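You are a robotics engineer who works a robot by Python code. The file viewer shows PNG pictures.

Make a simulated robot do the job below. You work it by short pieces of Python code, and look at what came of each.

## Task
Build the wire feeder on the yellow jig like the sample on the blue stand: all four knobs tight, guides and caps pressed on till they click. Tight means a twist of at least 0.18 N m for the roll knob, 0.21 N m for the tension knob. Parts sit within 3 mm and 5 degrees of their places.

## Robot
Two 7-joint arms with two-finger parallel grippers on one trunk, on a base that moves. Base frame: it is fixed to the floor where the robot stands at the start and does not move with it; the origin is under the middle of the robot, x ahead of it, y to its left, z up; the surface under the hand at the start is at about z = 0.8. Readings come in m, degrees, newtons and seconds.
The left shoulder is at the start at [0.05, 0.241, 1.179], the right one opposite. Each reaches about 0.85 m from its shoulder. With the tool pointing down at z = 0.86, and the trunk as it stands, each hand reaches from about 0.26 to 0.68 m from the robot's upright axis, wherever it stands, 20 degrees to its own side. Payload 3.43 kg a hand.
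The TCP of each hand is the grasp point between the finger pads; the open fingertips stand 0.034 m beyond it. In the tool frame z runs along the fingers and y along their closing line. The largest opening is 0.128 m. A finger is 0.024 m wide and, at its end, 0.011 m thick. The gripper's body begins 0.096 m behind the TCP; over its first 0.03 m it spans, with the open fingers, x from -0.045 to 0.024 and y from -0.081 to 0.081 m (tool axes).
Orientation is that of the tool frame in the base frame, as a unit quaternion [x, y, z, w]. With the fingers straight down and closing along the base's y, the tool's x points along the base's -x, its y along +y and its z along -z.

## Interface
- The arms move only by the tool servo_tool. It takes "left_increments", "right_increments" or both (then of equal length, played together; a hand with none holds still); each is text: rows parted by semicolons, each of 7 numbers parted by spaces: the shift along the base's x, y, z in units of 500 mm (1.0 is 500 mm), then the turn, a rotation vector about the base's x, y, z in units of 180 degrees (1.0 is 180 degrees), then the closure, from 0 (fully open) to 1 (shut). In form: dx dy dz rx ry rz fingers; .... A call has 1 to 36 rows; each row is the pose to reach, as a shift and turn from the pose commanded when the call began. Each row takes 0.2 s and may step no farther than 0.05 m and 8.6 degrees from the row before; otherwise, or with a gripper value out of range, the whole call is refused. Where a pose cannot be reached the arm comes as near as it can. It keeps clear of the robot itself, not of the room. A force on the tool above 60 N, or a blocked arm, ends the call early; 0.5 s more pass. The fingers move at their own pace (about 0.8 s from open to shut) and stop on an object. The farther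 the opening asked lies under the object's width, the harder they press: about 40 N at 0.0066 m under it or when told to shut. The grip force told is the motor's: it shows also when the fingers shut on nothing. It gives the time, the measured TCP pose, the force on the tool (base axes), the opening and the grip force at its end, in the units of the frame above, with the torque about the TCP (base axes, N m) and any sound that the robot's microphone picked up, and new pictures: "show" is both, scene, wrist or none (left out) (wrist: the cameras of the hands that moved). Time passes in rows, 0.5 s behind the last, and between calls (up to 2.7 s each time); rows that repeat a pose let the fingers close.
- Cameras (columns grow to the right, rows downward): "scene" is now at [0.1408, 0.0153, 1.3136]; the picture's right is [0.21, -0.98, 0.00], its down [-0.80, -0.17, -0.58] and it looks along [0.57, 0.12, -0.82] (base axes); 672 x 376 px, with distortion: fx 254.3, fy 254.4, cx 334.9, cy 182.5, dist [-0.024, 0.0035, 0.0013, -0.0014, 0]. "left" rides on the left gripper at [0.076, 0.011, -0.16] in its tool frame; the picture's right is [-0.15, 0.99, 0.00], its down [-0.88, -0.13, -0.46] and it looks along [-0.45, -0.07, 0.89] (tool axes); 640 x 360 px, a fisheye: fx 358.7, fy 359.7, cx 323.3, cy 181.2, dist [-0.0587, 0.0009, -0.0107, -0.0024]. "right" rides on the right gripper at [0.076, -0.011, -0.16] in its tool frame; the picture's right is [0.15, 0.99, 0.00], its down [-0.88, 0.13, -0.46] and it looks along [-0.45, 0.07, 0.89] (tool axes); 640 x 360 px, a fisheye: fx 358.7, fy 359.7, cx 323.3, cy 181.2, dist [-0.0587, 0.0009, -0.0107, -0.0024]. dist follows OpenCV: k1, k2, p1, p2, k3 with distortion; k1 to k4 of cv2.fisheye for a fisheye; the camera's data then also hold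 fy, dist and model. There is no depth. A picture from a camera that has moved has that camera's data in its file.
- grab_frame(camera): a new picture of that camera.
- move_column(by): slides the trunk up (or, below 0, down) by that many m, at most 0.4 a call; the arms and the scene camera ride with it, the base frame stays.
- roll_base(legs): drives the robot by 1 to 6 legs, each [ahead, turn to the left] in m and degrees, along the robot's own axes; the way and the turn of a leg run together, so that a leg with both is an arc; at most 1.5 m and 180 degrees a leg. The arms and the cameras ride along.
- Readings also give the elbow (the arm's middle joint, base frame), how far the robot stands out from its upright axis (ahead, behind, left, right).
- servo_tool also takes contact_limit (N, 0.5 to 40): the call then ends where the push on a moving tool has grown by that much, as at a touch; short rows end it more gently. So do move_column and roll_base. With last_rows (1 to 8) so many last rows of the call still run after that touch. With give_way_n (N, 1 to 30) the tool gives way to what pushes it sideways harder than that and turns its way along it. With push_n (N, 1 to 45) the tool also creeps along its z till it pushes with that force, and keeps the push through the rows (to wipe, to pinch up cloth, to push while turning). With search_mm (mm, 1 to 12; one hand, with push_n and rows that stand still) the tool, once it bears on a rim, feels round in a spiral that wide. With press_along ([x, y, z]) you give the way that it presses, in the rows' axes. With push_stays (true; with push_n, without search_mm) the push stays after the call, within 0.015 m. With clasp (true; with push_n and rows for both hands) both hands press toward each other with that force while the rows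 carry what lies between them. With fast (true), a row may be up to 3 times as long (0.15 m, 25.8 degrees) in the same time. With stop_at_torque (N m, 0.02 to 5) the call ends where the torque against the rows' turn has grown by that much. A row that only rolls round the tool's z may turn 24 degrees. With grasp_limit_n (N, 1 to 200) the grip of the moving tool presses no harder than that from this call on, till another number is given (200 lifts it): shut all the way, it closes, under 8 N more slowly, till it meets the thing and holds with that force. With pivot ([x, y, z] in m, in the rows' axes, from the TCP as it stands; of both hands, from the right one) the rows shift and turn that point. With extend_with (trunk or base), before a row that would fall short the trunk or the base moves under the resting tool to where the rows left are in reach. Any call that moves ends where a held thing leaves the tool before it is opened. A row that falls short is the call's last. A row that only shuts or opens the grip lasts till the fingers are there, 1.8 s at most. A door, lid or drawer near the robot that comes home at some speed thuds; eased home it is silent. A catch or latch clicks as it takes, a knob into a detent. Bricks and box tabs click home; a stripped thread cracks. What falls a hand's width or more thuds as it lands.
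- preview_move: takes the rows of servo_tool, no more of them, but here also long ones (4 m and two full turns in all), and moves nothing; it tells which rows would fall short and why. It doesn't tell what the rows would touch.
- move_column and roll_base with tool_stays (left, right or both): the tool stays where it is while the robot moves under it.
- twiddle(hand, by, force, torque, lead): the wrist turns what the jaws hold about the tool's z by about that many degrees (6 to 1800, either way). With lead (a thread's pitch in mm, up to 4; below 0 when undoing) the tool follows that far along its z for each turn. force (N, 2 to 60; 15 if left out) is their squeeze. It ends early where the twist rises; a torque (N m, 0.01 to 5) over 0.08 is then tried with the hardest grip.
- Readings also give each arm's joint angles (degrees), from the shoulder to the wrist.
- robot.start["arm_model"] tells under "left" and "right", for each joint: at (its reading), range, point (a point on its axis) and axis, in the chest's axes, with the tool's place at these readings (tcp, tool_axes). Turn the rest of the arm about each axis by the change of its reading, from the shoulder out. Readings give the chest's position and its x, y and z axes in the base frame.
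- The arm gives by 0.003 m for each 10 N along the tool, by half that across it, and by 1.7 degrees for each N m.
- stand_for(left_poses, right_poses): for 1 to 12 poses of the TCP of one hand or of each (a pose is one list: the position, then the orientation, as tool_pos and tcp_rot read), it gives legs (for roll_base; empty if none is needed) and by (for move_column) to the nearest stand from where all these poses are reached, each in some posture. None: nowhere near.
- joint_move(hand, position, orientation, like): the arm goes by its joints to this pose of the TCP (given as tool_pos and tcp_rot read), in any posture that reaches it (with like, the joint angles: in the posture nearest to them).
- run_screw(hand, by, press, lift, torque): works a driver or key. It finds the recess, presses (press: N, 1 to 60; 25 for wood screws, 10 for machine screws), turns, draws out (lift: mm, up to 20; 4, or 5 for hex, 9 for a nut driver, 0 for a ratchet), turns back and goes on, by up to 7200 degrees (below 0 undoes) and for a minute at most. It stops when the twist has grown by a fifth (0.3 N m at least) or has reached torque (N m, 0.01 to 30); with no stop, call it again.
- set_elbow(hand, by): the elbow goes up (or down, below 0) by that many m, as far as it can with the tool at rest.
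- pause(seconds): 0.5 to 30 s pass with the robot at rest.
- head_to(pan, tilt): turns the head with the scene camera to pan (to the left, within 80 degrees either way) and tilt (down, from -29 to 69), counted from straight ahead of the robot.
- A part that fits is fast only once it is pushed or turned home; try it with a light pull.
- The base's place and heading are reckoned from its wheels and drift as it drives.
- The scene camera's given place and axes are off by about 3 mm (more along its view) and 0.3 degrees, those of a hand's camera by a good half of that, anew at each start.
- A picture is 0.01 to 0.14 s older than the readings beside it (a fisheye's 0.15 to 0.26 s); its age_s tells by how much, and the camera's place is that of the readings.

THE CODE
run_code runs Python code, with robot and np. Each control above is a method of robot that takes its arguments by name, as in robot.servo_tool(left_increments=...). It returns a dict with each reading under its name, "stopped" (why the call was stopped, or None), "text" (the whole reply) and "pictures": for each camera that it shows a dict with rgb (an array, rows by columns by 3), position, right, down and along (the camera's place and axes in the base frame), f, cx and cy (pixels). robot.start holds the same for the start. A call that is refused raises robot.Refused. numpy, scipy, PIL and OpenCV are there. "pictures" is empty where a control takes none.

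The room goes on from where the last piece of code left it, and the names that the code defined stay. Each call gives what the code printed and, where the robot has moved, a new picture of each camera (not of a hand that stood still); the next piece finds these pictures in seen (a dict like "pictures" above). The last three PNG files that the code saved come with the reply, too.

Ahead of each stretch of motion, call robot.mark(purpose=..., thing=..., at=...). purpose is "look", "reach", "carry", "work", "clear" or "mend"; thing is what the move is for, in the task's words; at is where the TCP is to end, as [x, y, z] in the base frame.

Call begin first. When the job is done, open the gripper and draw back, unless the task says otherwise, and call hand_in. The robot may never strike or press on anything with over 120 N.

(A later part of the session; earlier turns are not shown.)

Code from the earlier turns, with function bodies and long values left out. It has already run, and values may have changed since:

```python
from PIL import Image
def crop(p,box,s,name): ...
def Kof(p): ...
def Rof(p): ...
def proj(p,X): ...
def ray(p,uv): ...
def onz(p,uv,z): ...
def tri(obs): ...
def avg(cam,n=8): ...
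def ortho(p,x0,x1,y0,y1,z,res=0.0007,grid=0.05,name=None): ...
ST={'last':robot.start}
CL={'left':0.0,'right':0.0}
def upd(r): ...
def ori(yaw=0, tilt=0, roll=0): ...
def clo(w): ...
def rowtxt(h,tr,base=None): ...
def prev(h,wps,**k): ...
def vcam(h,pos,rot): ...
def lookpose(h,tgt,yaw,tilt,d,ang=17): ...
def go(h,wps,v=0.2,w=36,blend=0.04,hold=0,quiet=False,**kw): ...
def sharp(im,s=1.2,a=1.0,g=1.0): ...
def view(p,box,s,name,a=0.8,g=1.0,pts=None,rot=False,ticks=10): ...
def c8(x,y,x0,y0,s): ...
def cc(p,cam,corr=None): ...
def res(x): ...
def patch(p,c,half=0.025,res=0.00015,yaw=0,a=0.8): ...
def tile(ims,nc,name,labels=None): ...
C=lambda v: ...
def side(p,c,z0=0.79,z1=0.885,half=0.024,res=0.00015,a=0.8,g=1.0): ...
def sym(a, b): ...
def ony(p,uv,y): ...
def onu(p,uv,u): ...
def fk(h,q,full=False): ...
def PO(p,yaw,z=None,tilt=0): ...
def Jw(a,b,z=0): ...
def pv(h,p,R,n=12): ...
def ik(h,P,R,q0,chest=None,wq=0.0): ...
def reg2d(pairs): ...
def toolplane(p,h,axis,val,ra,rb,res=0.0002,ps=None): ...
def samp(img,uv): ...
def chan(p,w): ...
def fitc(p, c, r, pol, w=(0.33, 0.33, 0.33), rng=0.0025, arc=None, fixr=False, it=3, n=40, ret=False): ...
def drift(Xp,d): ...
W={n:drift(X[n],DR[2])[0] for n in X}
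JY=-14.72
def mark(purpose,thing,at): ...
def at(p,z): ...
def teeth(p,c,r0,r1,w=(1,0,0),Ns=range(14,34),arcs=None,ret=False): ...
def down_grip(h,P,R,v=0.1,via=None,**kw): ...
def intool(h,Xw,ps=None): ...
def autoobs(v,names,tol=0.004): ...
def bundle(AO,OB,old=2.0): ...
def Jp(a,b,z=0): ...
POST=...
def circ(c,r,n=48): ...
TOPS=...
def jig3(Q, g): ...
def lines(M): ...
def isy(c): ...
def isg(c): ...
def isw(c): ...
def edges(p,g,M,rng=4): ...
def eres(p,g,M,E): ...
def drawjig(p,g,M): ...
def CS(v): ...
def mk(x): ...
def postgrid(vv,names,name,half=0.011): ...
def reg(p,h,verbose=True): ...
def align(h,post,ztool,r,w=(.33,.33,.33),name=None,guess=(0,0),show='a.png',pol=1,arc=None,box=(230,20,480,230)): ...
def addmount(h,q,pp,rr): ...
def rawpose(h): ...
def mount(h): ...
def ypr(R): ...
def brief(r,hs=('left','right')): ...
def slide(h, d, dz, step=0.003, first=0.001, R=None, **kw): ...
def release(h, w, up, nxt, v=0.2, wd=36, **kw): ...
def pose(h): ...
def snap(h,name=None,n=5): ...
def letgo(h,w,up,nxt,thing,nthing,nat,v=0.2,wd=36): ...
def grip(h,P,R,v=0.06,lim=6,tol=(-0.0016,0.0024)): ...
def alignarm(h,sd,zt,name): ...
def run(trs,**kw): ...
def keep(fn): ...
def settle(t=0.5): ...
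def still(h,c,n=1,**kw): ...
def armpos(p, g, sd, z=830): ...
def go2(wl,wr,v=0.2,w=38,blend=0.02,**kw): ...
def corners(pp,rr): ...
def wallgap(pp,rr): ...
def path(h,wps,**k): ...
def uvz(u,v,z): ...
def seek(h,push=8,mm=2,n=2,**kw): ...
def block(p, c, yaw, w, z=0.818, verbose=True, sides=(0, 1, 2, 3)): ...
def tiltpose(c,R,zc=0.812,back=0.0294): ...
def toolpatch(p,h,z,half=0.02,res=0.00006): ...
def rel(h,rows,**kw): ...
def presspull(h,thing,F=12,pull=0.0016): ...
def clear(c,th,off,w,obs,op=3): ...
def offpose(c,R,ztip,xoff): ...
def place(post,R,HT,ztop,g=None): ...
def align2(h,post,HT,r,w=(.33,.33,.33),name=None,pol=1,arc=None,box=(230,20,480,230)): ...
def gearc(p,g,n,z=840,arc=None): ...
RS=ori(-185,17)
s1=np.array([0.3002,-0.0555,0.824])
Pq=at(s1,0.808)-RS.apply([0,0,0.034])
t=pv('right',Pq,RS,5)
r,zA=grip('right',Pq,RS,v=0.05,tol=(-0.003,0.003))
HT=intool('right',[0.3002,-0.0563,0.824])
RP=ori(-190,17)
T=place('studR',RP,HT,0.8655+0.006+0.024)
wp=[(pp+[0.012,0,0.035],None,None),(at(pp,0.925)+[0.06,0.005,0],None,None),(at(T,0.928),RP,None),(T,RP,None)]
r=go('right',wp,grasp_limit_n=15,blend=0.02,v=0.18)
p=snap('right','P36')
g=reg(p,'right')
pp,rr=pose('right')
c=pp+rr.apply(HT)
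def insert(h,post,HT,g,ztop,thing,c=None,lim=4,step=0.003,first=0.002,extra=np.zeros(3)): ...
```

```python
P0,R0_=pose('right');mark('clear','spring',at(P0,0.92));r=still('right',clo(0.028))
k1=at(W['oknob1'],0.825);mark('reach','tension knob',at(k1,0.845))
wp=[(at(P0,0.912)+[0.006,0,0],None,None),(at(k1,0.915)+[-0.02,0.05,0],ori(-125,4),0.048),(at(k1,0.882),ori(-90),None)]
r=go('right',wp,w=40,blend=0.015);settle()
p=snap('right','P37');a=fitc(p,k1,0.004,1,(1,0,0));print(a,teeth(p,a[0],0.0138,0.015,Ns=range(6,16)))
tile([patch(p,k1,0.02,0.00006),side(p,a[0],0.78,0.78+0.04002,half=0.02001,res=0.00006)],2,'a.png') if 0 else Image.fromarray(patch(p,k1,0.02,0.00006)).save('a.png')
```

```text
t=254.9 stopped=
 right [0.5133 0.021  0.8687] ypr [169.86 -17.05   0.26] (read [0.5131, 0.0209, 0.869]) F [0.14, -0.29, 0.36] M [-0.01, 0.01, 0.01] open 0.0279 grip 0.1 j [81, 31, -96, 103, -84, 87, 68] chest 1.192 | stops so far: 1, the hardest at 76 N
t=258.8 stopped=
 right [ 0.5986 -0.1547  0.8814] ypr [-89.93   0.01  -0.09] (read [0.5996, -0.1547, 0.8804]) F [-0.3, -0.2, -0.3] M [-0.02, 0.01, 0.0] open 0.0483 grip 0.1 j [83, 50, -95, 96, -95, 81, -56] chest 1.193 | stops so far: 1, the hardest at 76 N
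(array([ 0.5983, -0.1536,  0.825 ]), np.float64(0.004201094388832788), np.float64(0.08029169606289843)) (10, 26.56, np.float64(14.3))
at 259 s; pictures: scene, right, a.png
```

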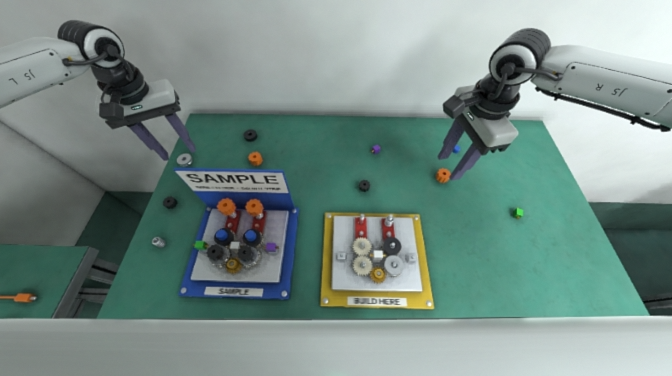

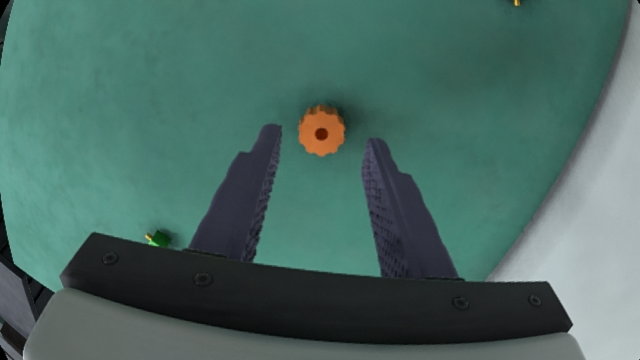

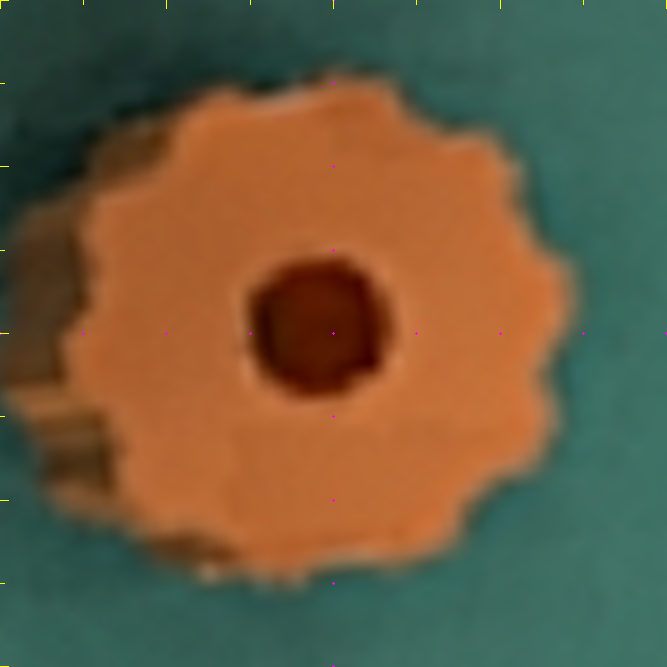

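```python
k1=a[0]
r,zA=grip('right',at(k1,0.845),ori(-81.4),v=0.06,tol=(-0.003,0.003));print(zA)
assert 0.024<r['right_opening']<0.033
settle();p=snap('right','P38');c=fitc(p,k1,0.0042,1,(1,0,0));print(c);pp,rr=pose('right')
HT=rr.inv().apply(at(c[0],0.825)-at(pp,zA));print(HT)
RP=ori(20);T=place('studR',RP,HT,0.8655+0.006+0.025)
mark('carry','tension knob',place('studR',RP,HT,0.89))
wp=[(at(pp,0.90),ori(-70),None),(at(pp,0.935)+[-0.02,0.04,0],ori(-45),None),(at(T,0.935),RP,None),(T,RP,None)]
prev('right',wp+[(place('studR',RP,HT,0.875),RP,None)],w=40)
r=go('right',wp,grasp_limit_n=20,blend=0.02,w=40);settle()
p,g,c,d=align2('right','studR',HT,0.0042,(1,0,0),name='P39')
```

```text
t=262.9 stopped=
 right [ 0.5991 -0.1526  0.845 ] ypr [-81.47   0.03  -0.04] (read [0.5997, -0.1517, 0.8449]) F [-0.08, 0.17, -0.04] M [0.01, 0.03, 0.0] open 0.0294 grip 5.2 j [80, 48, -96, 94, -98, 77, -65] chest 1.193 | stops so far: 1, the hardest at 76 N
0.8449943722230712
(array([ 0.5997, -0.1527,  0.825 ]), np.float64(0.004255415866465433), np.float64(0.08524167692487541))
[-0.0003  0.0005  0.02  ]
every row is in reach
t=267.1 stopped=
 right [0.5066 0.0219 0.9169] ypr [19.99 -0.    0.09] (read [0.506, 0.0214, 0.917]) F [-0.2, -0.1, 1.2] M [0.02, 0.02, 0.03] open 0.0290 grip 18.0 j [88, 36, -96, 122, -95, 85, -127] chest 1.193 | stops so far: 1, the hardest at 76 N
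reg [-0.11  1.85  0.93 -0.01] [(0, 31, 0.3), (1, 12, 0.0), (2, 23, 0.0), (3, 41, -0.2), (4, 23, 0.0), (5, 18, 0.0), (6, 22, -0.1), (7, 51, 0.2), (8, 16, -0.2), (9, 20, 0.5), (11, 4, -0.2)]
bore in tool [-0.35  0.5  19.99] was [-0.32  0.51 19.99] r 4.19 e 0.11 shift mm [-0.05  1.33  0.  ]
at 268 s; pictures: scene, right, a.png
```

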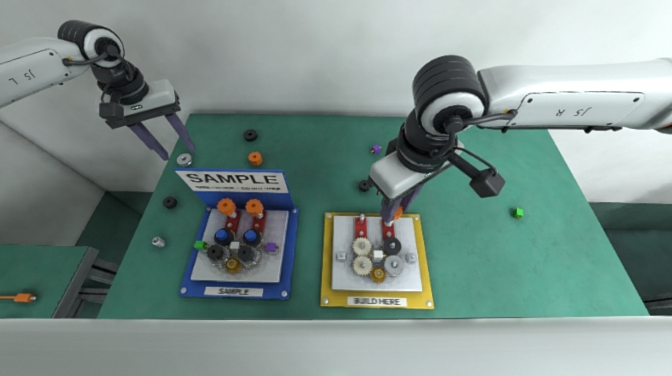

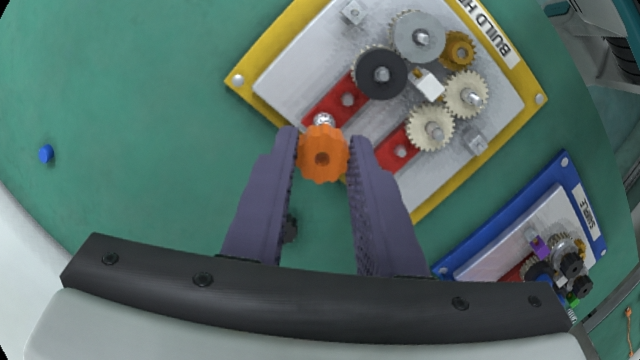

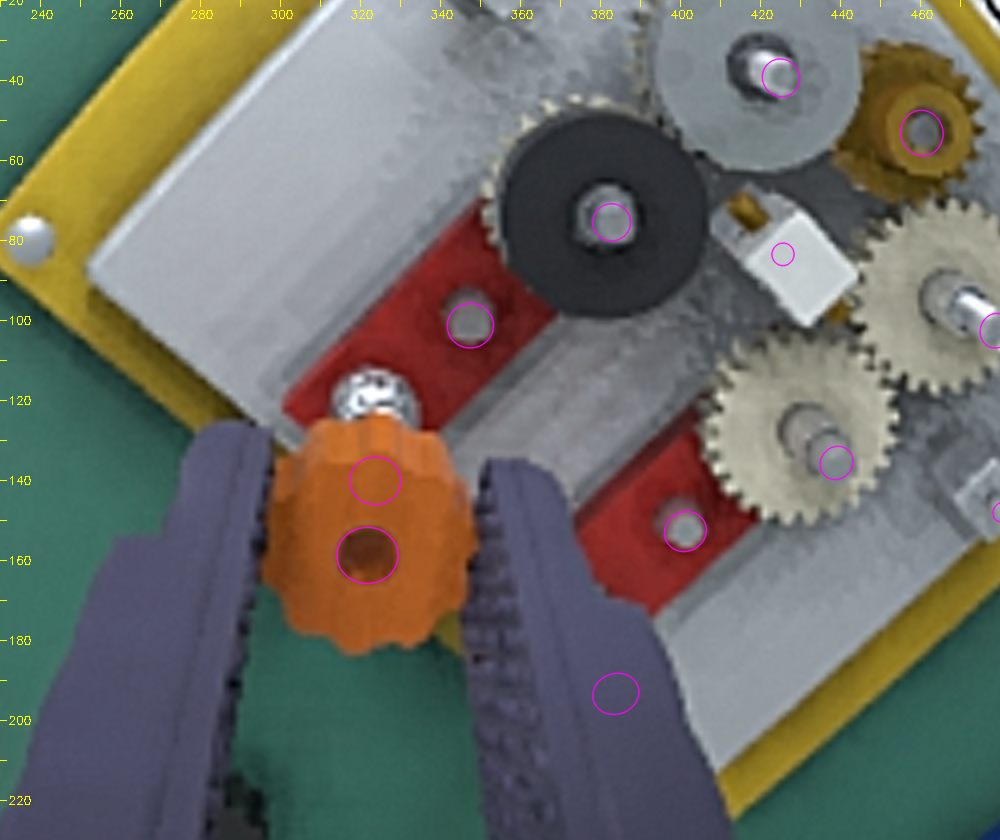

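```python
z=insert('right','studR',HT,g,0.879,'tension knob',c=c,step=0.002,first=0.001,lim=3)
print(ST['last']['text'][-400:])
```

```text
t=270.0 stopped=stopped in row 9 (right hand): the force on the tool changed by as much as was asked; the commanded pose now l
 right [0.5062 0.0234 0.904 ] ypr [20.01  0.03  0.12] (read [0.5062, 0.0234, 0.9043]) F [0.0, 1.0, 0.9] M [-0.04, 0.0, -0.02] open 0.0290 grip 17.4 j [86, 36, -97, 122, -97, 84, -127] chest 1.193 | stops so far: 1, the hardest at 76 N
top at 0.8840, aim 0.8790
 0.2139, -13.1]
stands out: [0.581, 0.28, 0.533, 0.468]
chest position: [0.1907, 0.2109, 1.1932]
chest axes: [[0.9738, -0.2276, 0.0], [0.2276, 0.9738, 0.0], [0.0, 0.0, 1.0]]
head pan, tilt: [0.0, 58.0]
stops so far: 1, the hardest at 76 N
stopped in row 9 (right hand): the force on the tool changed by as much as was asked; the commanded pose now lies on the row's line, as far along as the tool got
at 270 s; pictures: scene, right
```

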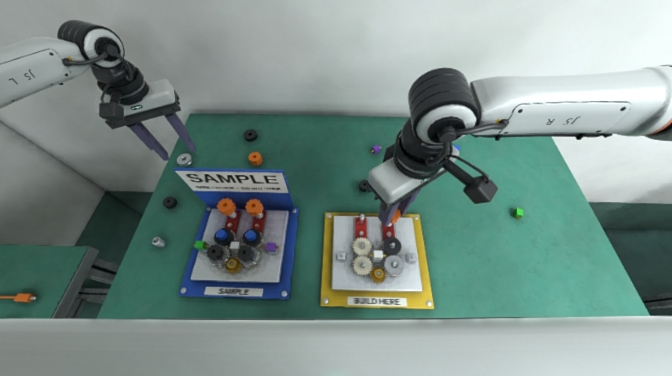

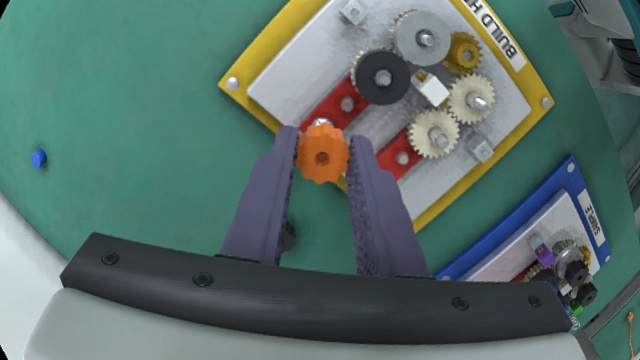

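```python
def spin(h,deg,step=20,**kw):
    n=int(np.ceil(abs(deg)/step));ax=pose(h)[1].apply([0,0,1])
    rows='; '.join('0 0 0 %.6f %.6f %.6f %.4f'%(*(np.array([0,0,-1.])*deg*k/n/180),CL[h]) for k in range(1,n+1))
    r=upd(robot.servo_tool(**{h+'_increments':rows},**kw));brief(r,(h,));return r
mark('work','tension knob',pose('right')[0]-[0,0,0.005])
z0=pose('right')[0][2]
r=spin('right',260,push_n=4,stop_at_torque=0.25)
print(pose('right')[0][2]-z0,[l for l in r['text'].split('\n') if 'allow' in l])
```

```text
t=273.2 stopped=
 right [0.5064 0.0229 0.9029] ypr [119.8    0.12  -0.07] (read [0.5065, 0.0231, 0.903]) F [2.1, -0.6, 2.3] M [-0.05, -0.16, 0.06] open 0.0288 grip 17.6 j [69, 35, -79, 122, -105, 98, 131] chest 1.193 | stops so far: 1, the hardest at 76 N
-0.001108824629032834 ["right joints allow a turn about the tool's z of: [40.0, -300.0]"]
at 273 s; pictures: scene, right
```

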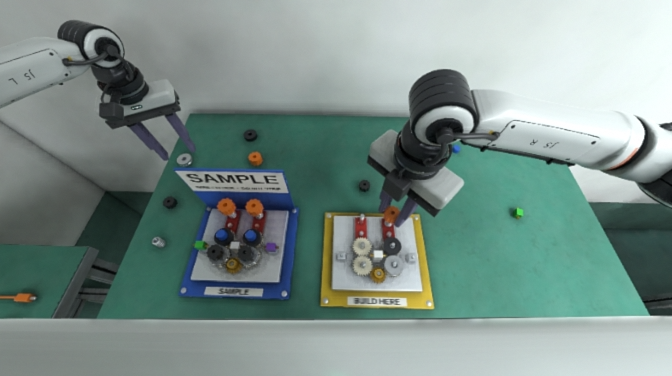

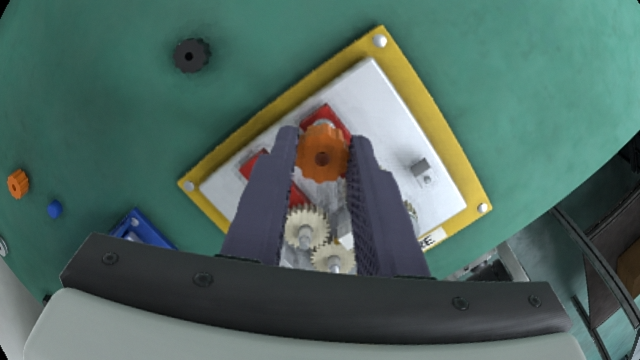

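```python
z0=pose('right')[0][2]
r=upd(robot.twiddle(hand='right',by=1800,force=15,torque=0.30,lead=1.25));brief(r,('right',))
print(pose('right')[0][2]-z0,{k:v for k,v in r.items() if k not in robot.start and k!='text'})
```

```text
t=335.1 stopped=
 right [0.5064 0.0232 0.9012] ypr [99.72  0.33  0.03] (read [0.5064, 0.0234, 0.9012]) F [0.09, -0.01, -0.11] M [-0.02, 0.01, 0.0] open 0.0450 grip 0.1 j [55, 31, -64, 122, -114, 110, 146] chest 1.193 | stops so far: 1, the hardest at 76 N | fingers rolled: 920.0 | strokes: 6
-0.0017227302791377186 {'left_mean force': [-0.05, -0.2, 0.09], 'right_mean force': [0.09, -0.01, -0.11], 'stops so far': '1, the hardest at 76 N', 'fingers rolled': 920.0, 'strokes': 6}
at 335 s; pictures: scene, right
```

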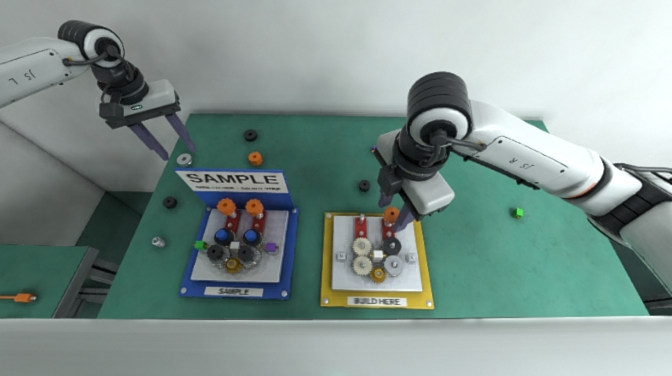

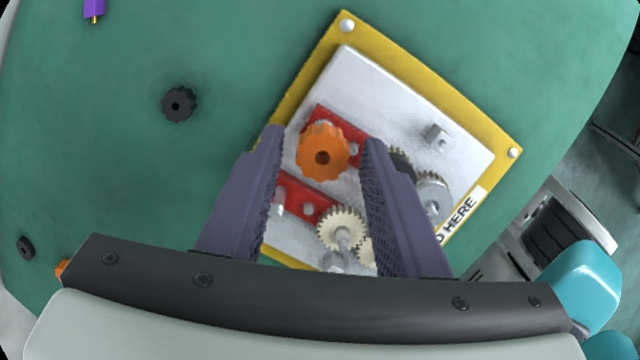

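```python
print(r['text'][-700:])
p=snap('right','P40');g=reg(p,'right')
def knobz(p,g,post,r,w,z0,pol=1):
    # height at which the knob's hole lies on its post's axis
    T=jig3([*POST[post],z0*1000],g)[0];c,rad,e=fitc(p,T,r,pol,w,rng=0.002,it=4)
    v=c-p['position'];t=((T-p['position'])[:2]@v[:2])/(v[:2]@v[:2]);q=p['position']+t*v
    print(post,'top z %.4f (jig frame %.4f) side %.1f mm r %.2f'%(q[2],q[2]-g[2]/1000,1000*np.linalg.norm((q-T)[:2]),rad*1000));return q[2]
knobz(p,g,'studR',0.0042,(1,0,0),0.881)
```

```text
608]
right_tool_pos: [0.5064, 0.0234, 0.9012]
right_tcp_rot: [0.764, -0.645, 0.002, 0.002]
right_contact_force: [0.0, 0.8, -0.7]
right_mean force: [0.09, -0.01, -0.11]
right_moment: [-0.02, 0.01, 0.0]
right_opening: 0.045
right_finger_force: 0.1
right_joint angles: [54.6, 31.0, -63.7, 121.6, -113.6, 110.2, 146.5]
right_elbow: [0.3759, -0.2277, 1.0382]
trunk travel left (down, up): [-0.365, 0.036]
robot x, y, heading: [0.1895, 0.2139, -13.1]
stands out: [0.581, 0.28, 0.533, 0.453]
chest position: [0.1907, 0.2109, 1.1934]
chest axes: [[0.9738, -0.2276, 0.0], [0.2276, 0.9738, 0.0], [0.0, 0.0, 1.0]]
head pan, tilt: [0.0, 58.0]
stops so far: 1, the hardest at 76 N
fingers rolled: 920.0
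strokes: 6
reg [-0.21  1.07  3.08  0.  ] [(0, 19, 0.3), (1, 20, -0.0), (2, 42, 0.2), (3, 16, -0.2), (4, 12, 0.0), (6, 54, -0.2), (7, 8, 0.5), (9, 10, 0.9), (10, 4, -0.1)]
studR top z 0.8808 (jig frame 0.8777) side 0.7 mm r 4.13
at 335 s; pictures: none, as the robot has not moved
```

```python
z0=pose('right')[0][2]
r=upd(robot.twiddle(hand='right',by=1800,force=15,torque=0.30,lead=1.25));brief(r,('right',))
print(pose('right')[0][2]-z0)
p=snap('right','P41');g=reg(p,'right');knobz(p,g,'studR',0.0042,(1,0,0),0.88)
```

```text
t=392.2 stopped=the twist at the wrist rose to the torque asked for
 right [0.5066 0.0232 0.8989] ypr [-95.67  -0.47   0.04] (read [0.5064, 0.0235, 0.8985]) F [0.09, 0.09, -0.14] M [0.02, 0.0, -0.01] open 0.0457 grip 0.1 j [69, 35, -79, 122, -106, 98, -14] chest 1.193 | stops so far: 1, the hardest at 76 N | fingers rolled: 363.0 | strokes: 6 | stopped: the twist at the wrist rose to the torque asked for
-0.0023347835425966412
reg [ 0.48  0.68  1.05 -0.01] [(0, 29, 0.5), (1, 33, -0.1), (2, 31, 0.2), (4, 14, 0.0), (5, 52, 0.1), (6, 40, -0.0), (8, 11, -0.2), (9, 23, 0.7), (10, 4, -0.1)]
studR top z 0.8775 (jig frame 0.8764) side 0.0 mm r 4.12
at 392 s; pictures: scene, right
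```

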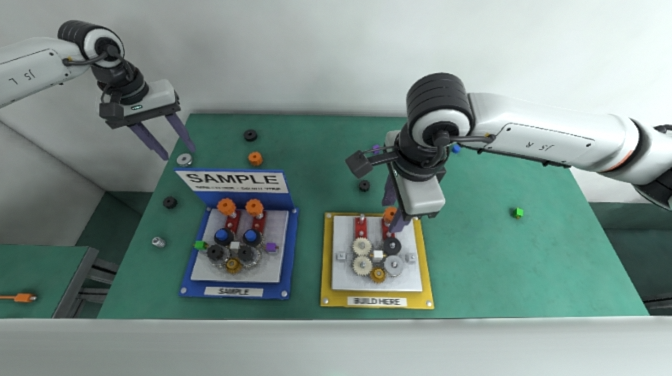

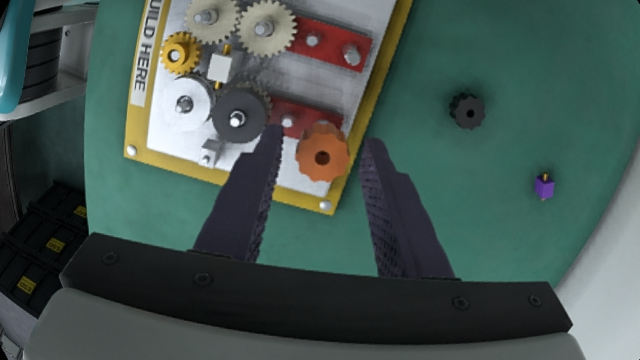

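```python
P0,R0_=pose('right');k1=at(W['bknob1'],0.821);mark('reach','roll knob',at(k1,0.844))
wp=[(at(P0,0.935),None,None),(at(k1,0.925),ori(-85),0.044),(at(k1,0.878),ori(-80),None)]
r=go('right',wp,w=40,blend=0.015,v=0.15);settle()
p=snap('right','P42');a=fitc(p,k1,0.003,1);ph=teeth(p,a[0],0.0118,0.013,(0,-1,0),Ns=range(6,16));print(a,ph)
Image.fromarray(patch(p,k1,0.02,0.00006)).save('a.png')
```

```text
t=394.4 stopped=
 right [0.6149 0.0391 0.8786] ypr [-79.94   0.1    0.03] (read [0.6137, 0.0396, 0.8789]) F [0.0, -0.5, -1.3] M [0.01, 0.0, 0.01] open 0.0436 grip 0.0 j [72, 23, -81, 94, -106, 93, -44] chest 1.193 | stops so far: 1, the hardest at 76 N
(array([0.6147, 0.0395, 0.821 ]), np.float64(0.00318708069336886), np.float64(0.10434470160248109)) (9, 3.73, np.float64(2.4))
at 395 s; pictures: scene, right, a.png
```

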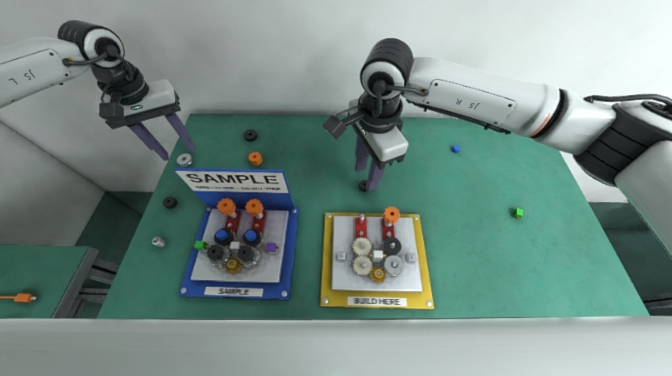

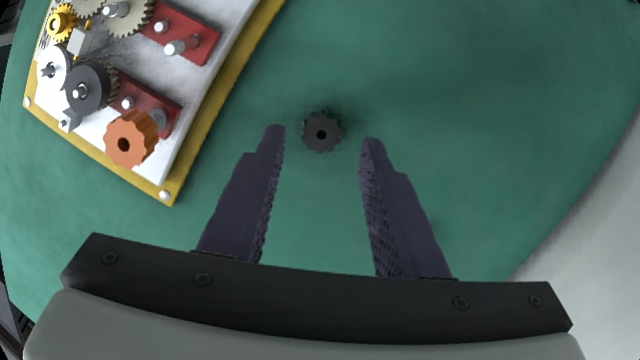

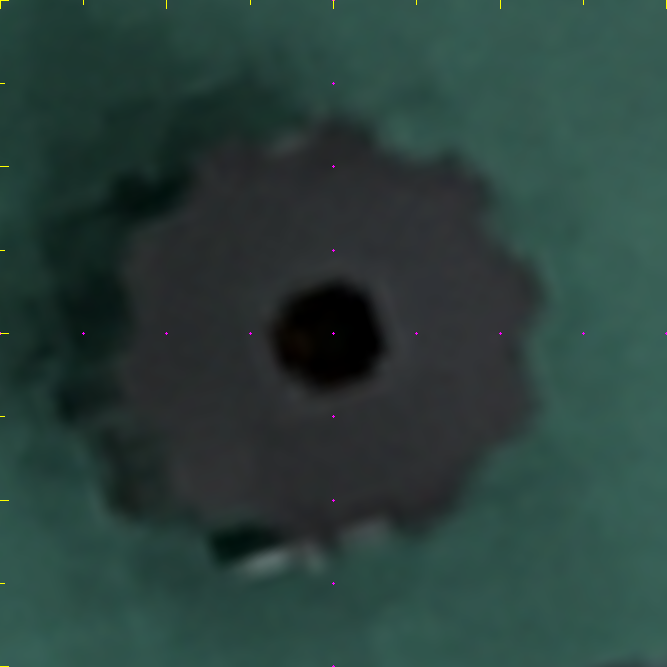

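```python
k1=a[0]
r,zA=grip('right',at(k1,0.8435),ori(-76),v=0.06,tol=(-0.002,0.002));print(zA)
assert 0.02<r['right_opening']<0.029
settle();p=snap('right','P43');c=fitc(p,k1,0.0032,1);print(c);pp,rr=pose('right')
HT=rr.inv().apply(at(c[0],0.821)-at(pp,zA));print(HT)
RP=ori(-35);T=place('drvR',RP,HT,0.8625+0.006+0.021)
mark('carry','roll knob',place('drvR',RP,HT,0.88))
wp=[(at(pp,0.91),None,None),(at(pp,0.942)+[-0.03,0.005,0],ori(-65),None),(at(T,0.942),RP,None),(T,RP,None)]
t=robot.preview_move(right_increments=rowtxt('right',path('right',wp+[(place('drvR',RP,HT,0.872),RP,None)],w=40)))['text'];print(t);assert t.startswith('every')
r=go('right',wp,grasp_limit_n=20,blend=0.02,w=40);settle()
p,g,c,d=align2('right','drvR',HT,0.0032,name='P44')
print([l for l in r['text'].split('\n') if 'allow' in l])
```

```text
t=398.9 stopped=
 right [0.6145 0.0395 0.8428] ypr [-76.1    0.13  -0.08] (read [0.6146, 0.0392, 0.8421]) F [0.05, -0.15, 0.03] M [-0.02, -0.01, 0.0] open 0.0255 grip 8.0 j [69, 23, -83, 92, -109, 89, -48] chest 1.193 | stops so far: 1, the hardest at 76 N
0.8431026923824475
(array([0.615 , 0.0397, 0.821 ]), np.float64(0.0032235169191759333), np.float64(0.09312222161505612))
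[0.     0.0006 0.0221]
every row is in reach
t=402.0 stopped=
 right [0.4195 0.0457 0.9114] ypr [-35.04   0.03   0.12] (read [0.4187, 0.0465, 0.9101]) F [-0.3, -0.2, 0.3] M [0.02, 0.01, 0.02] open 0.0250 grip 18.1 j [71, 35, -84, 139, -104, 98, -56] chest 1.193 | stops so far: 1, the hardest at 76 N
reg [1.07 1.38 1.46 0.07] [(0, 48, 0.5), (1, 25, 0.1), (2, 19, 0.1), (3, 42, -0.2), (5, 30, 0.0), (6, 34, -0.0), (7, 54, 0.1), (8, 31, -0.1), (9, 31, 0.5), (10, 4, -0.1), (11, 4, -0.1)]
bore in tool [-0.7   0.85 22.1 ] was [ 0.01  0.56 22.1 ] r 2.75 e 0.12 shift mm [ 0.23 -0.01  0.  ]
["right joints allow a turn about the tool's z of: [230.0, -120.0]"]
at 403 s; pictures: scene, right, a.png
```

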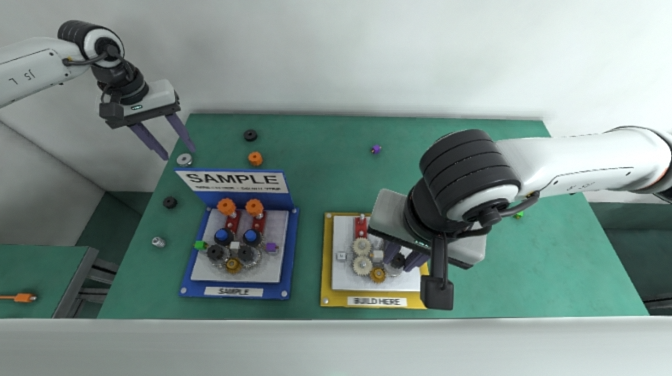

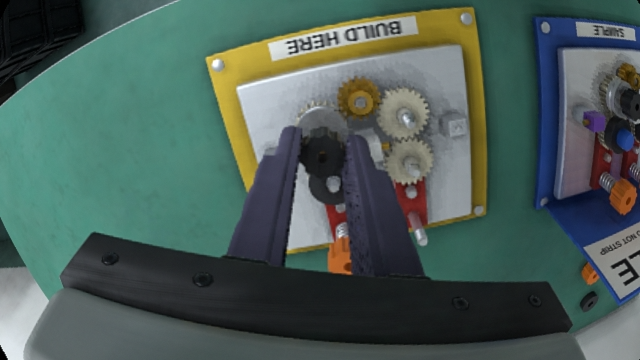

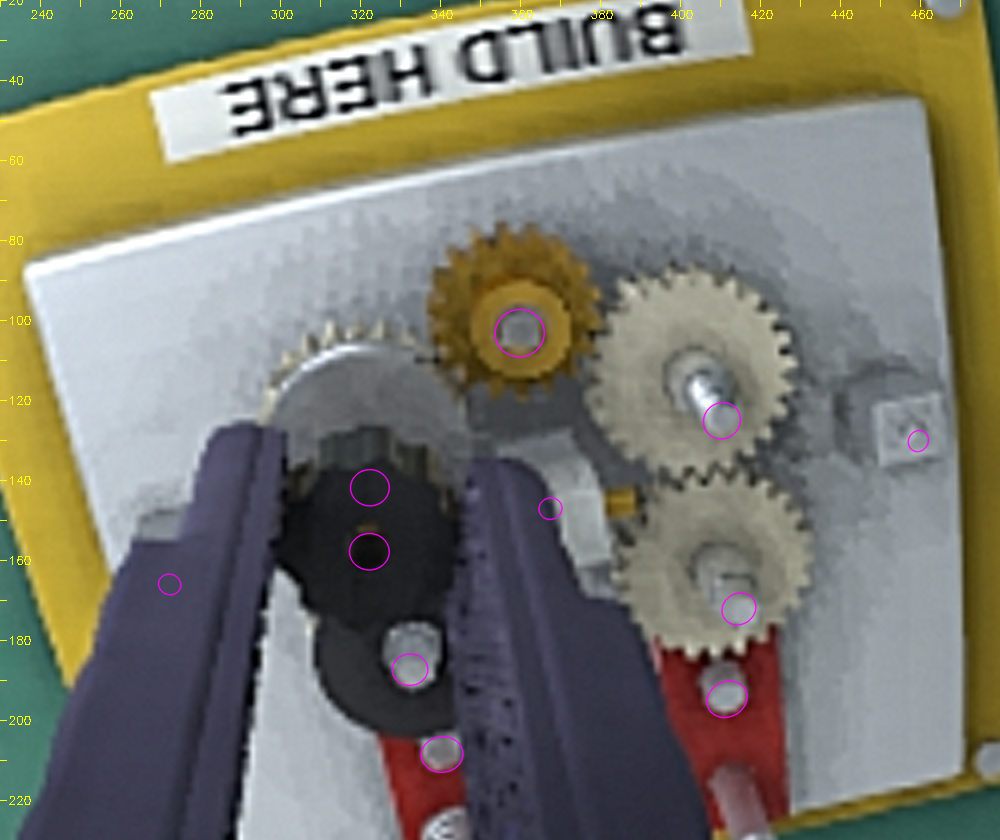

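```python
z=insert('right','drvR',HT,g,0.873,'roll knob',step=0.002,first=0.001,lim=3)
assert z<0.882
mark('work','roll knob',pose('right')[0]-[0,0,0.005])
z0=pose('right')[0][2]
r=spin('right',180,push_n=4,stop_at_torque=0.22)
print(pose('right')[0][2]-z0,[l for l in r['text'].split('\n') if 'allow' in l])
```

```text
t=404.8 stopped=stopped in row 9 (right hand): the force on the tool changed by as much as was asked; the commanded pose now l
 right [0.4192 0.0452 0.8985] ypr [-35.09   0.25   0.11] (read [0.4197, 0.0456, 0.8982]) F [-2.5, 0.4, 1.2] M [-0.01, 0.07, -0.01] open 0.0248 grip 18.4 j [70, 36, -86, 138, -107, 97, -57] chest 1.193 | stops so far: 1, the hardest at 76 N
top at 0.8764, aim 0.8730
t=407.2 stopped=
 right [0.4199 0.0464 0.898 ] ypr [145.16  -0.46   0.13] (read [0.4202, 0.0467, 0.8983]) F [-3.9, 2.6, 1.7] M [0.11, 0.04, -0.03] open 0.0248 grip 18.2 j [49, 31, -67, 138, -114, 114, 116] chest 1.193 | stops so far: 1, the hardest at 76 N
-0.0005237518055752899 ["right joints allow a turn about the tool's z of: [50.0, -300.0]"]
at 407 s; pictures: scene, right
```

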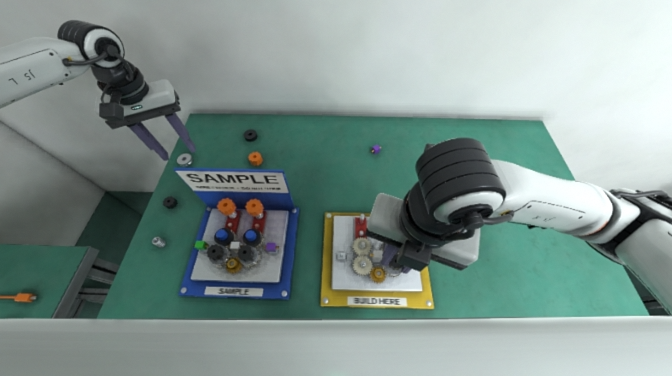

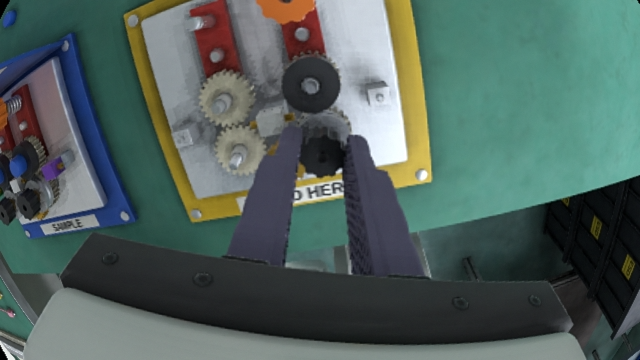

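```python
z0=pose('right')[0][2]
r=upd(robot.twiddle(hand='right',by=1500,force=15,torque=0.26,lead=1.0));brief(r,('right',))
print(pose('right')[0][2]-z0,r['right_elbow'])
p=snap('right','P45');g=reg(p,'right');knobz(p,g,'drvR',0.0032,(.33,.33,.33),0.874)
```

```text
t=468.3 stopped=
 right [0.4184 0.0455 0.894 ] ypr [114.91  -0.81   0.05] (read [0.4183, 0.045, 0.8942]) F [-0.02, 0.07, -0.01] M [-0.01, 0.01, 0.01] open 0.0386 grip 0.0 j [46, 31, -64, 138, -116, 115, 144] chest 1.192 | stops so far: 1, the hardest at 76 N | fingers rolled: 930.0 | strokes: 6
-0.00400976418764043 [0.3505, -0.2245, 1.0066]
reg [-1.56  0.94  1.36  0.01] [(0, 34, 0.5), (1, 24, -0.0), (2, 28, 0.1), (3, 27, -0.1), (4, 32, 0.1), (5, 37, 0.0), (6, 31, -0.2), (7, 36, 0.1), (8, 20, -0.3), (9, 22, 0.5), (10, 4, 0.0), (11, 4, -0.4)]
drvR top z 0.8746 (jig frame 0.8732) side 0.4 mm r 2.45
at 468 s; pictures: scene, right
```

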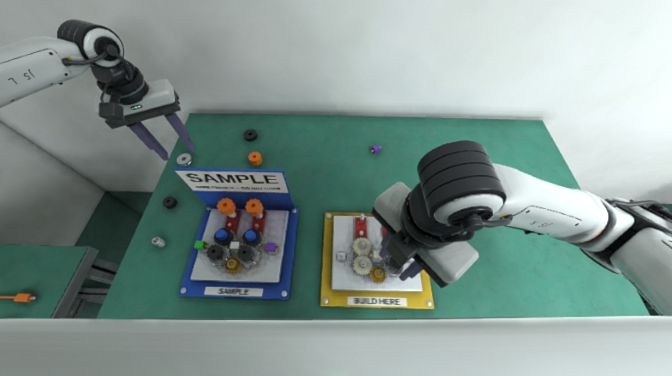

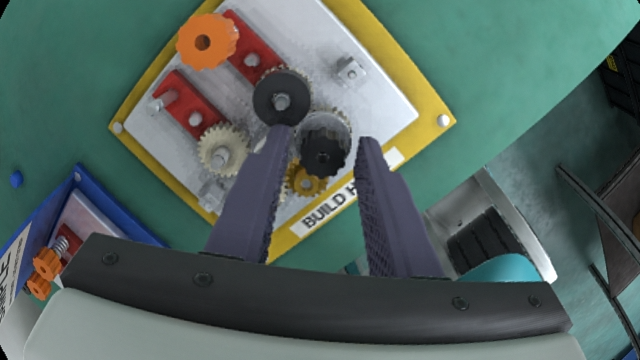

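```python
z0=pose('right')[0][2]
r=upd(robot.twiddle(hand='right',by=900,force=15,torque=0.26,lead=0.5));brief(r,('right',))
print(pose('right')[0][2]-z0,r['right_elbow'])
p=snap('right','P46');g=reg(p,'right');knobz(p,g,'drvR',0.0032,(.33,.33,.33),0.873)
```

```text
t=533.2 stopped=the twist at the wrist rose to the torque asked for
 right [0.4187 0.0445 0.8943] ypr [-69.21   0.51  -0.15] (read [0.4185, 0.0446, 0.8948]) F [-0.11, -0.16, -0.14] M [0.01, 0.01, -0.01] open 0.0589 grip 0.1 j [69, 36, -85, 138, -107, 97, -24] chest 1.193 | stops so far: 1, the hardest at 76 N | fingers rolled: 418.0 | strokes: 6 | stopped: the twist at the wrist rose to the torque asked for
0.0003599665012818942 [0.3858, -0.2518, 1.0974]
reg [-0.4   0.13  1.4   0.01] [(0, 39, 0.8), (1, 24, -0.0), (2, 33, -0.0), (3, 34, -0.2), (4, 37, -0.2), (5, 38, 0.1), (6, 41, -0.0), (7, 33, 0.1), (8, 23, 0.0), (9, 27, 0.4), (10, 4, -0.2)]
drvR top z 0.8720 (jig frame 0.8706) side 0.1 mm r 3.03
at 533 s; pictures: scene, right
```

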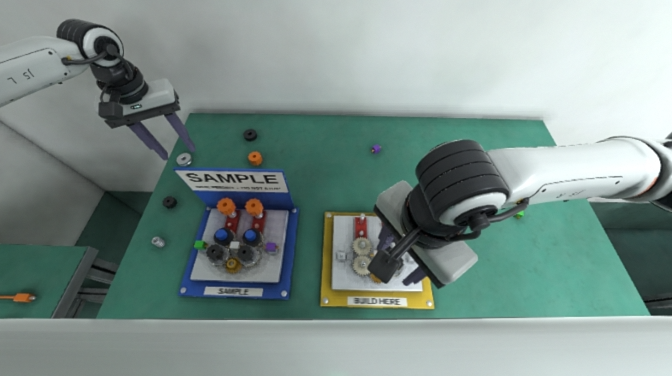

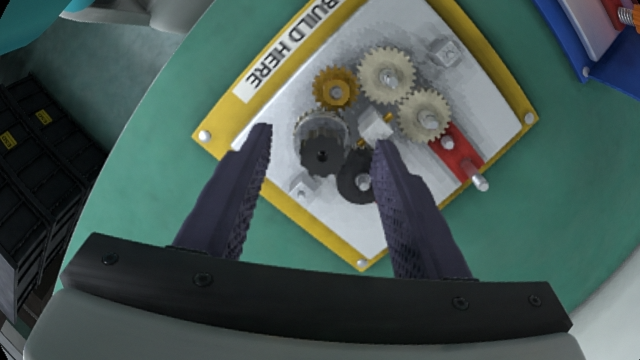

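```python
r=still('right',1.0,grasp_limit_n=200)
y0=ypr(pose('right')[1])[0]
r=spin('right',24,step=1.5,stop_at_torque=0.24)
print('turned',y0-ypr(pose('right')[1])[0],r['stopped'])
r=settle();print(r['right_moment'],r['right_mean force'])
```

```text
t=534.4 stopped=
 right [0.4187 0.0445 0.8943] ypr [-69.21   0.51  -0.15] (read [0.4184, 0.0446, 0.8948]) F [0.03, 0.16, -0.21] M [0.01, -0.05, -0.03] open 0.0238 grip 39.8 j [69, 36, -85, 138, -107, 97, -24] chest 1.193 | stops so far: 1, the hardest at 76 N
t=535.3 stopped=stopped in row 3 (right hand): the torque grew by the amount asked; the commanded pose is now the measured one
 right [0.4193 0.0447 0.8949] ypr [-69.87   0.52  -0.09] (read [0.4184, 0.0446, 0.8948]) F [-0.6, 0.0, 0.0] M [-0.03, -0.03, -0.18] open 0.0238 grip 39.9 j [69, 36, -85, 138, -107, 97, -23] chest 1.193 | stops so far: 1, the hardest at 76 N
turned 0.6600000000000108 stopped in row 3 (right hand): the torque grew by the amount asked; the commanded pose is now the measured one
[-0.04, 0.28, -0.14] [0.02, 0.26, 0.01]
at 536 s; pictures: scene, right
```

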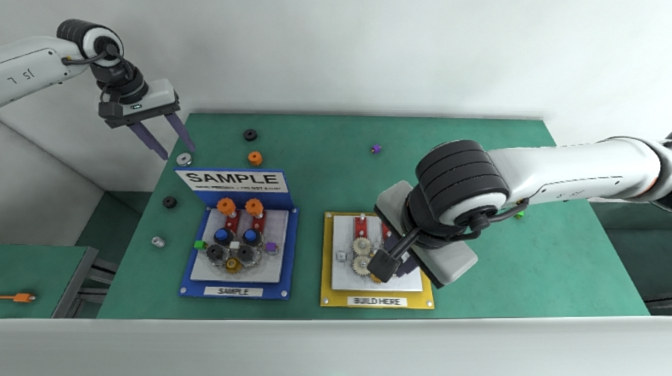

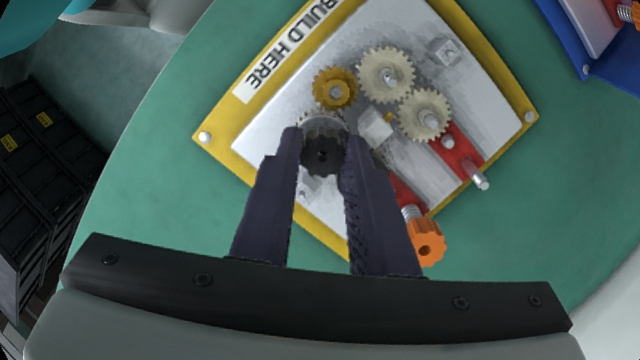

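```python
P0,R0_=pose('right');mark('clear','roll knob',at(P0,0.94));r=still('right',clo(0.036))
k1=at(W['cap1'],0.813);mark('reach','cap',at(k1,0.837))
wp=[(at(P0,0.935),ori(-69),None),(at(P0,0.935)+[0.08,-0.12,0],ori(-60),None),(at(k1,0.90),ori(-50),None),(at(k1,0.868),ori(-50),None)]
r=go('right',wp,w=40,blend=0.02);settle()
p=snap('right','P47');a=fitc(p,k1,0.009,-1,(0,-0.5,1),rng=0.002,arc=(-150,50));print(a)
Image.fromarray(np.hstack([patch(p,k1,0.02,0.00006),side(p,a[0],0.785,0.785+0.04,half=0.02,res=0.00006)[:667]])).save('a.png')
```

```text
t=536.5 stopped=
 right [0.4193 0.0447 0.8949] ypr [-69.87   0.52  -0.09] (read [0.4185, 0.0446, 0.8948]) F [0.27, 0.03, -0.34] M [-0.01, 0.01, -0.03] open 0.0357 grip 0.0 j [69, 36, -85, 138, -107, 97, -23] chest 1.193 | stops so far: 1, the hardest at 76 N
t=539.8 stopped=
 right [ 0.6704 -0.2299  0.8676] ypr [-49.86  -0.08  -0.04] (read [0.6696, -0.2299, 0.868]) F [-0.1, -0.4, -0.1] M [0.03, 0.02, 0.0] open 0.0357 grip 0.2 j [74, 41, -78, 68, -102, 86, -118] chest 1.193 | stops so far: 1, the hardest at 76 N
(array([ 0.6713, -0.2299,  0.813 ]), np.float64(0.009063727515580692), np.float64(0.11784939369316201))
at 540 s; pictures: scene, right, a.png
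```

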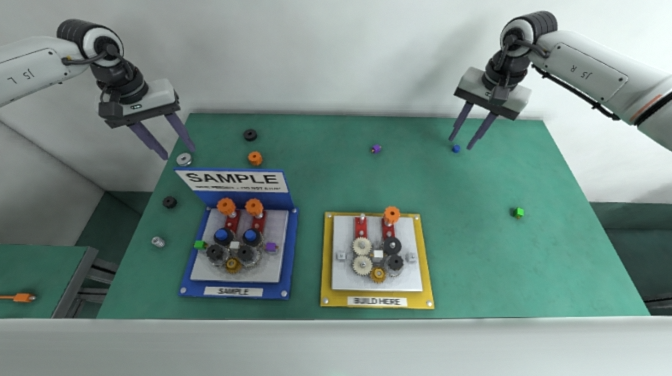

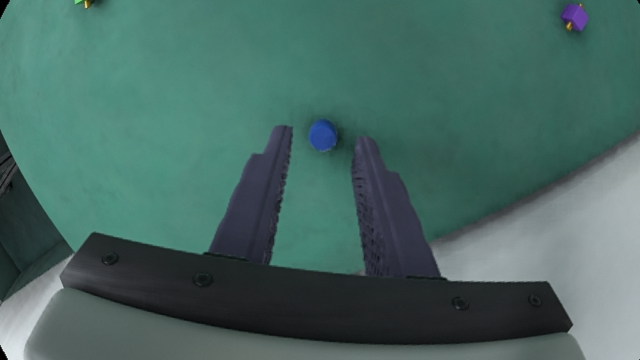

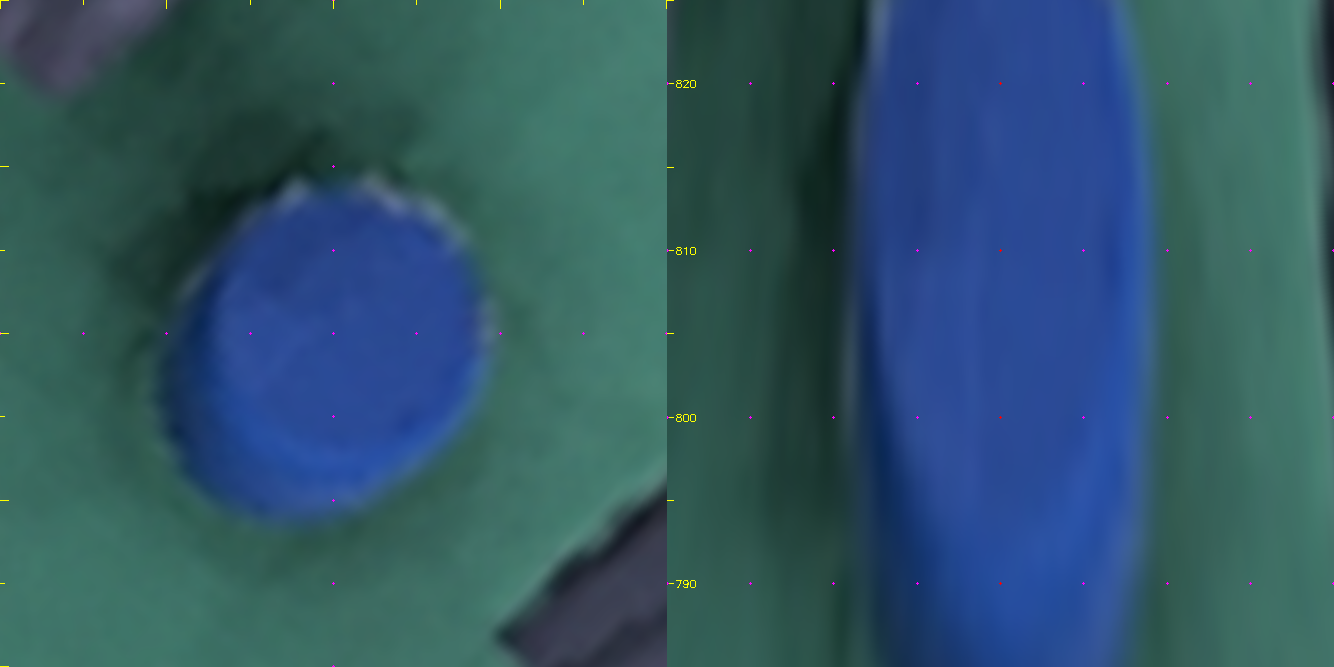

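```python
k1=a[0]
tile([patch(C(v),jig3([*POST['idlR'],857.5],reg(C(v),'right',False))[0],0.008,0.00005,JY) for v in('P41','P44','P45','P46')],4,'b.png')
r,zA=grip('right',at(k1,0.8375),ori(-50),v=0.06,tol=(-0.002,0.002));print(zA)
assert 0.014<r['right_opening']<0.021
settle();p=snap('right','P48');c=fitc(p,k1,0.009,-1,(0,-0.5,1),rng=0.002,arc=(-100,0),fixr=True);print(c);pp,rr=pose('right')
HT=rr.inv().apply(at(c[0],0.813)-at(pp,zA));print(HT);HT[1]=0.00058
RP=ori(-35);T=place('idlR',RP,HT,0.858+0.012+0.013)
mark('carry','cap',place('idlR',RP,HT,0.865))
wp=[(at(pp,0.90),None,None),(at(pp,0.935)+[-0.06,0.06,0],ori(-45),None),(at(T,0.935),RP,None),(T,RP,None)]
r=go('right',wp,grasp_limit_n=30,blend=0.02,w=40);settle()
p=snap('right','P49');g=reg(p,'right');pp,rr=pose('right');c=pp+rr.apply(HT);print((jig3([*POST['idlR'],0],g)[0]-c)[:2]*1000)
view(p,(260,60,420,220),6,'a.png',g=0.8,pts=[proj(p,circ(c,0.009)),proj(p,circ(jig3([*POST['idlR'],852],g)[0],0.0172))]+[proj(p,circ(jig3([*POST[n],z*1000],g)[0],r_)) for n,(z,r_) in TOPS.items()])
```

```text
t=544.3 stopped=
 right [ 0.6718 -0.2284  0.8368] ypr [-49.85  -0.1   -0.02] (read [0.6718, -0.2273, 0.8367]) F [-0.01, 0.22, -0.13] M [0.0, 0.01, -0.03] open 0.0177 grip 8.5 j [71, 39, -79, 64, -103, 83, -119] chest 1.193 | stops so far: 1, the hardest at 76 N
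0.8370824543289307
(array([ 0.6728, -0.2287,  0.813 ]), np.float64(0.009000020023155555), np.float64(0.11346441790363446))
[-0.001   0.0005  0.0241]
t=548.0 stopped=
 right [0.4536 0.0356 0.9072] ypr [-35.03   0.21   0.04] (read [0.4549, 0.0348, 0.9066]) F [0.6, -0.7, -1.1] M [-0.02, -0.03, -0.01] open 0.0166 grip 32.2 j [71, 37, -83, 132, -104, 97, -64] chest 1.192 | stops so far: 1, the hardest at 76 N
reg [0.4  1.12 0.8  0.03] [(0, 30, 0.3), (1, 19, 0.0), (2, 33, -0.0), (3, 41, -0.2), (4, 4, -0.4), (5, 26, 0.1), (6, 50, -0.1), (7, 45, 0.1), (9, 8, 0.8)]
[-0.6077  0.7886]
at 548 s; pictures: scene, right, b.png, a.png
```

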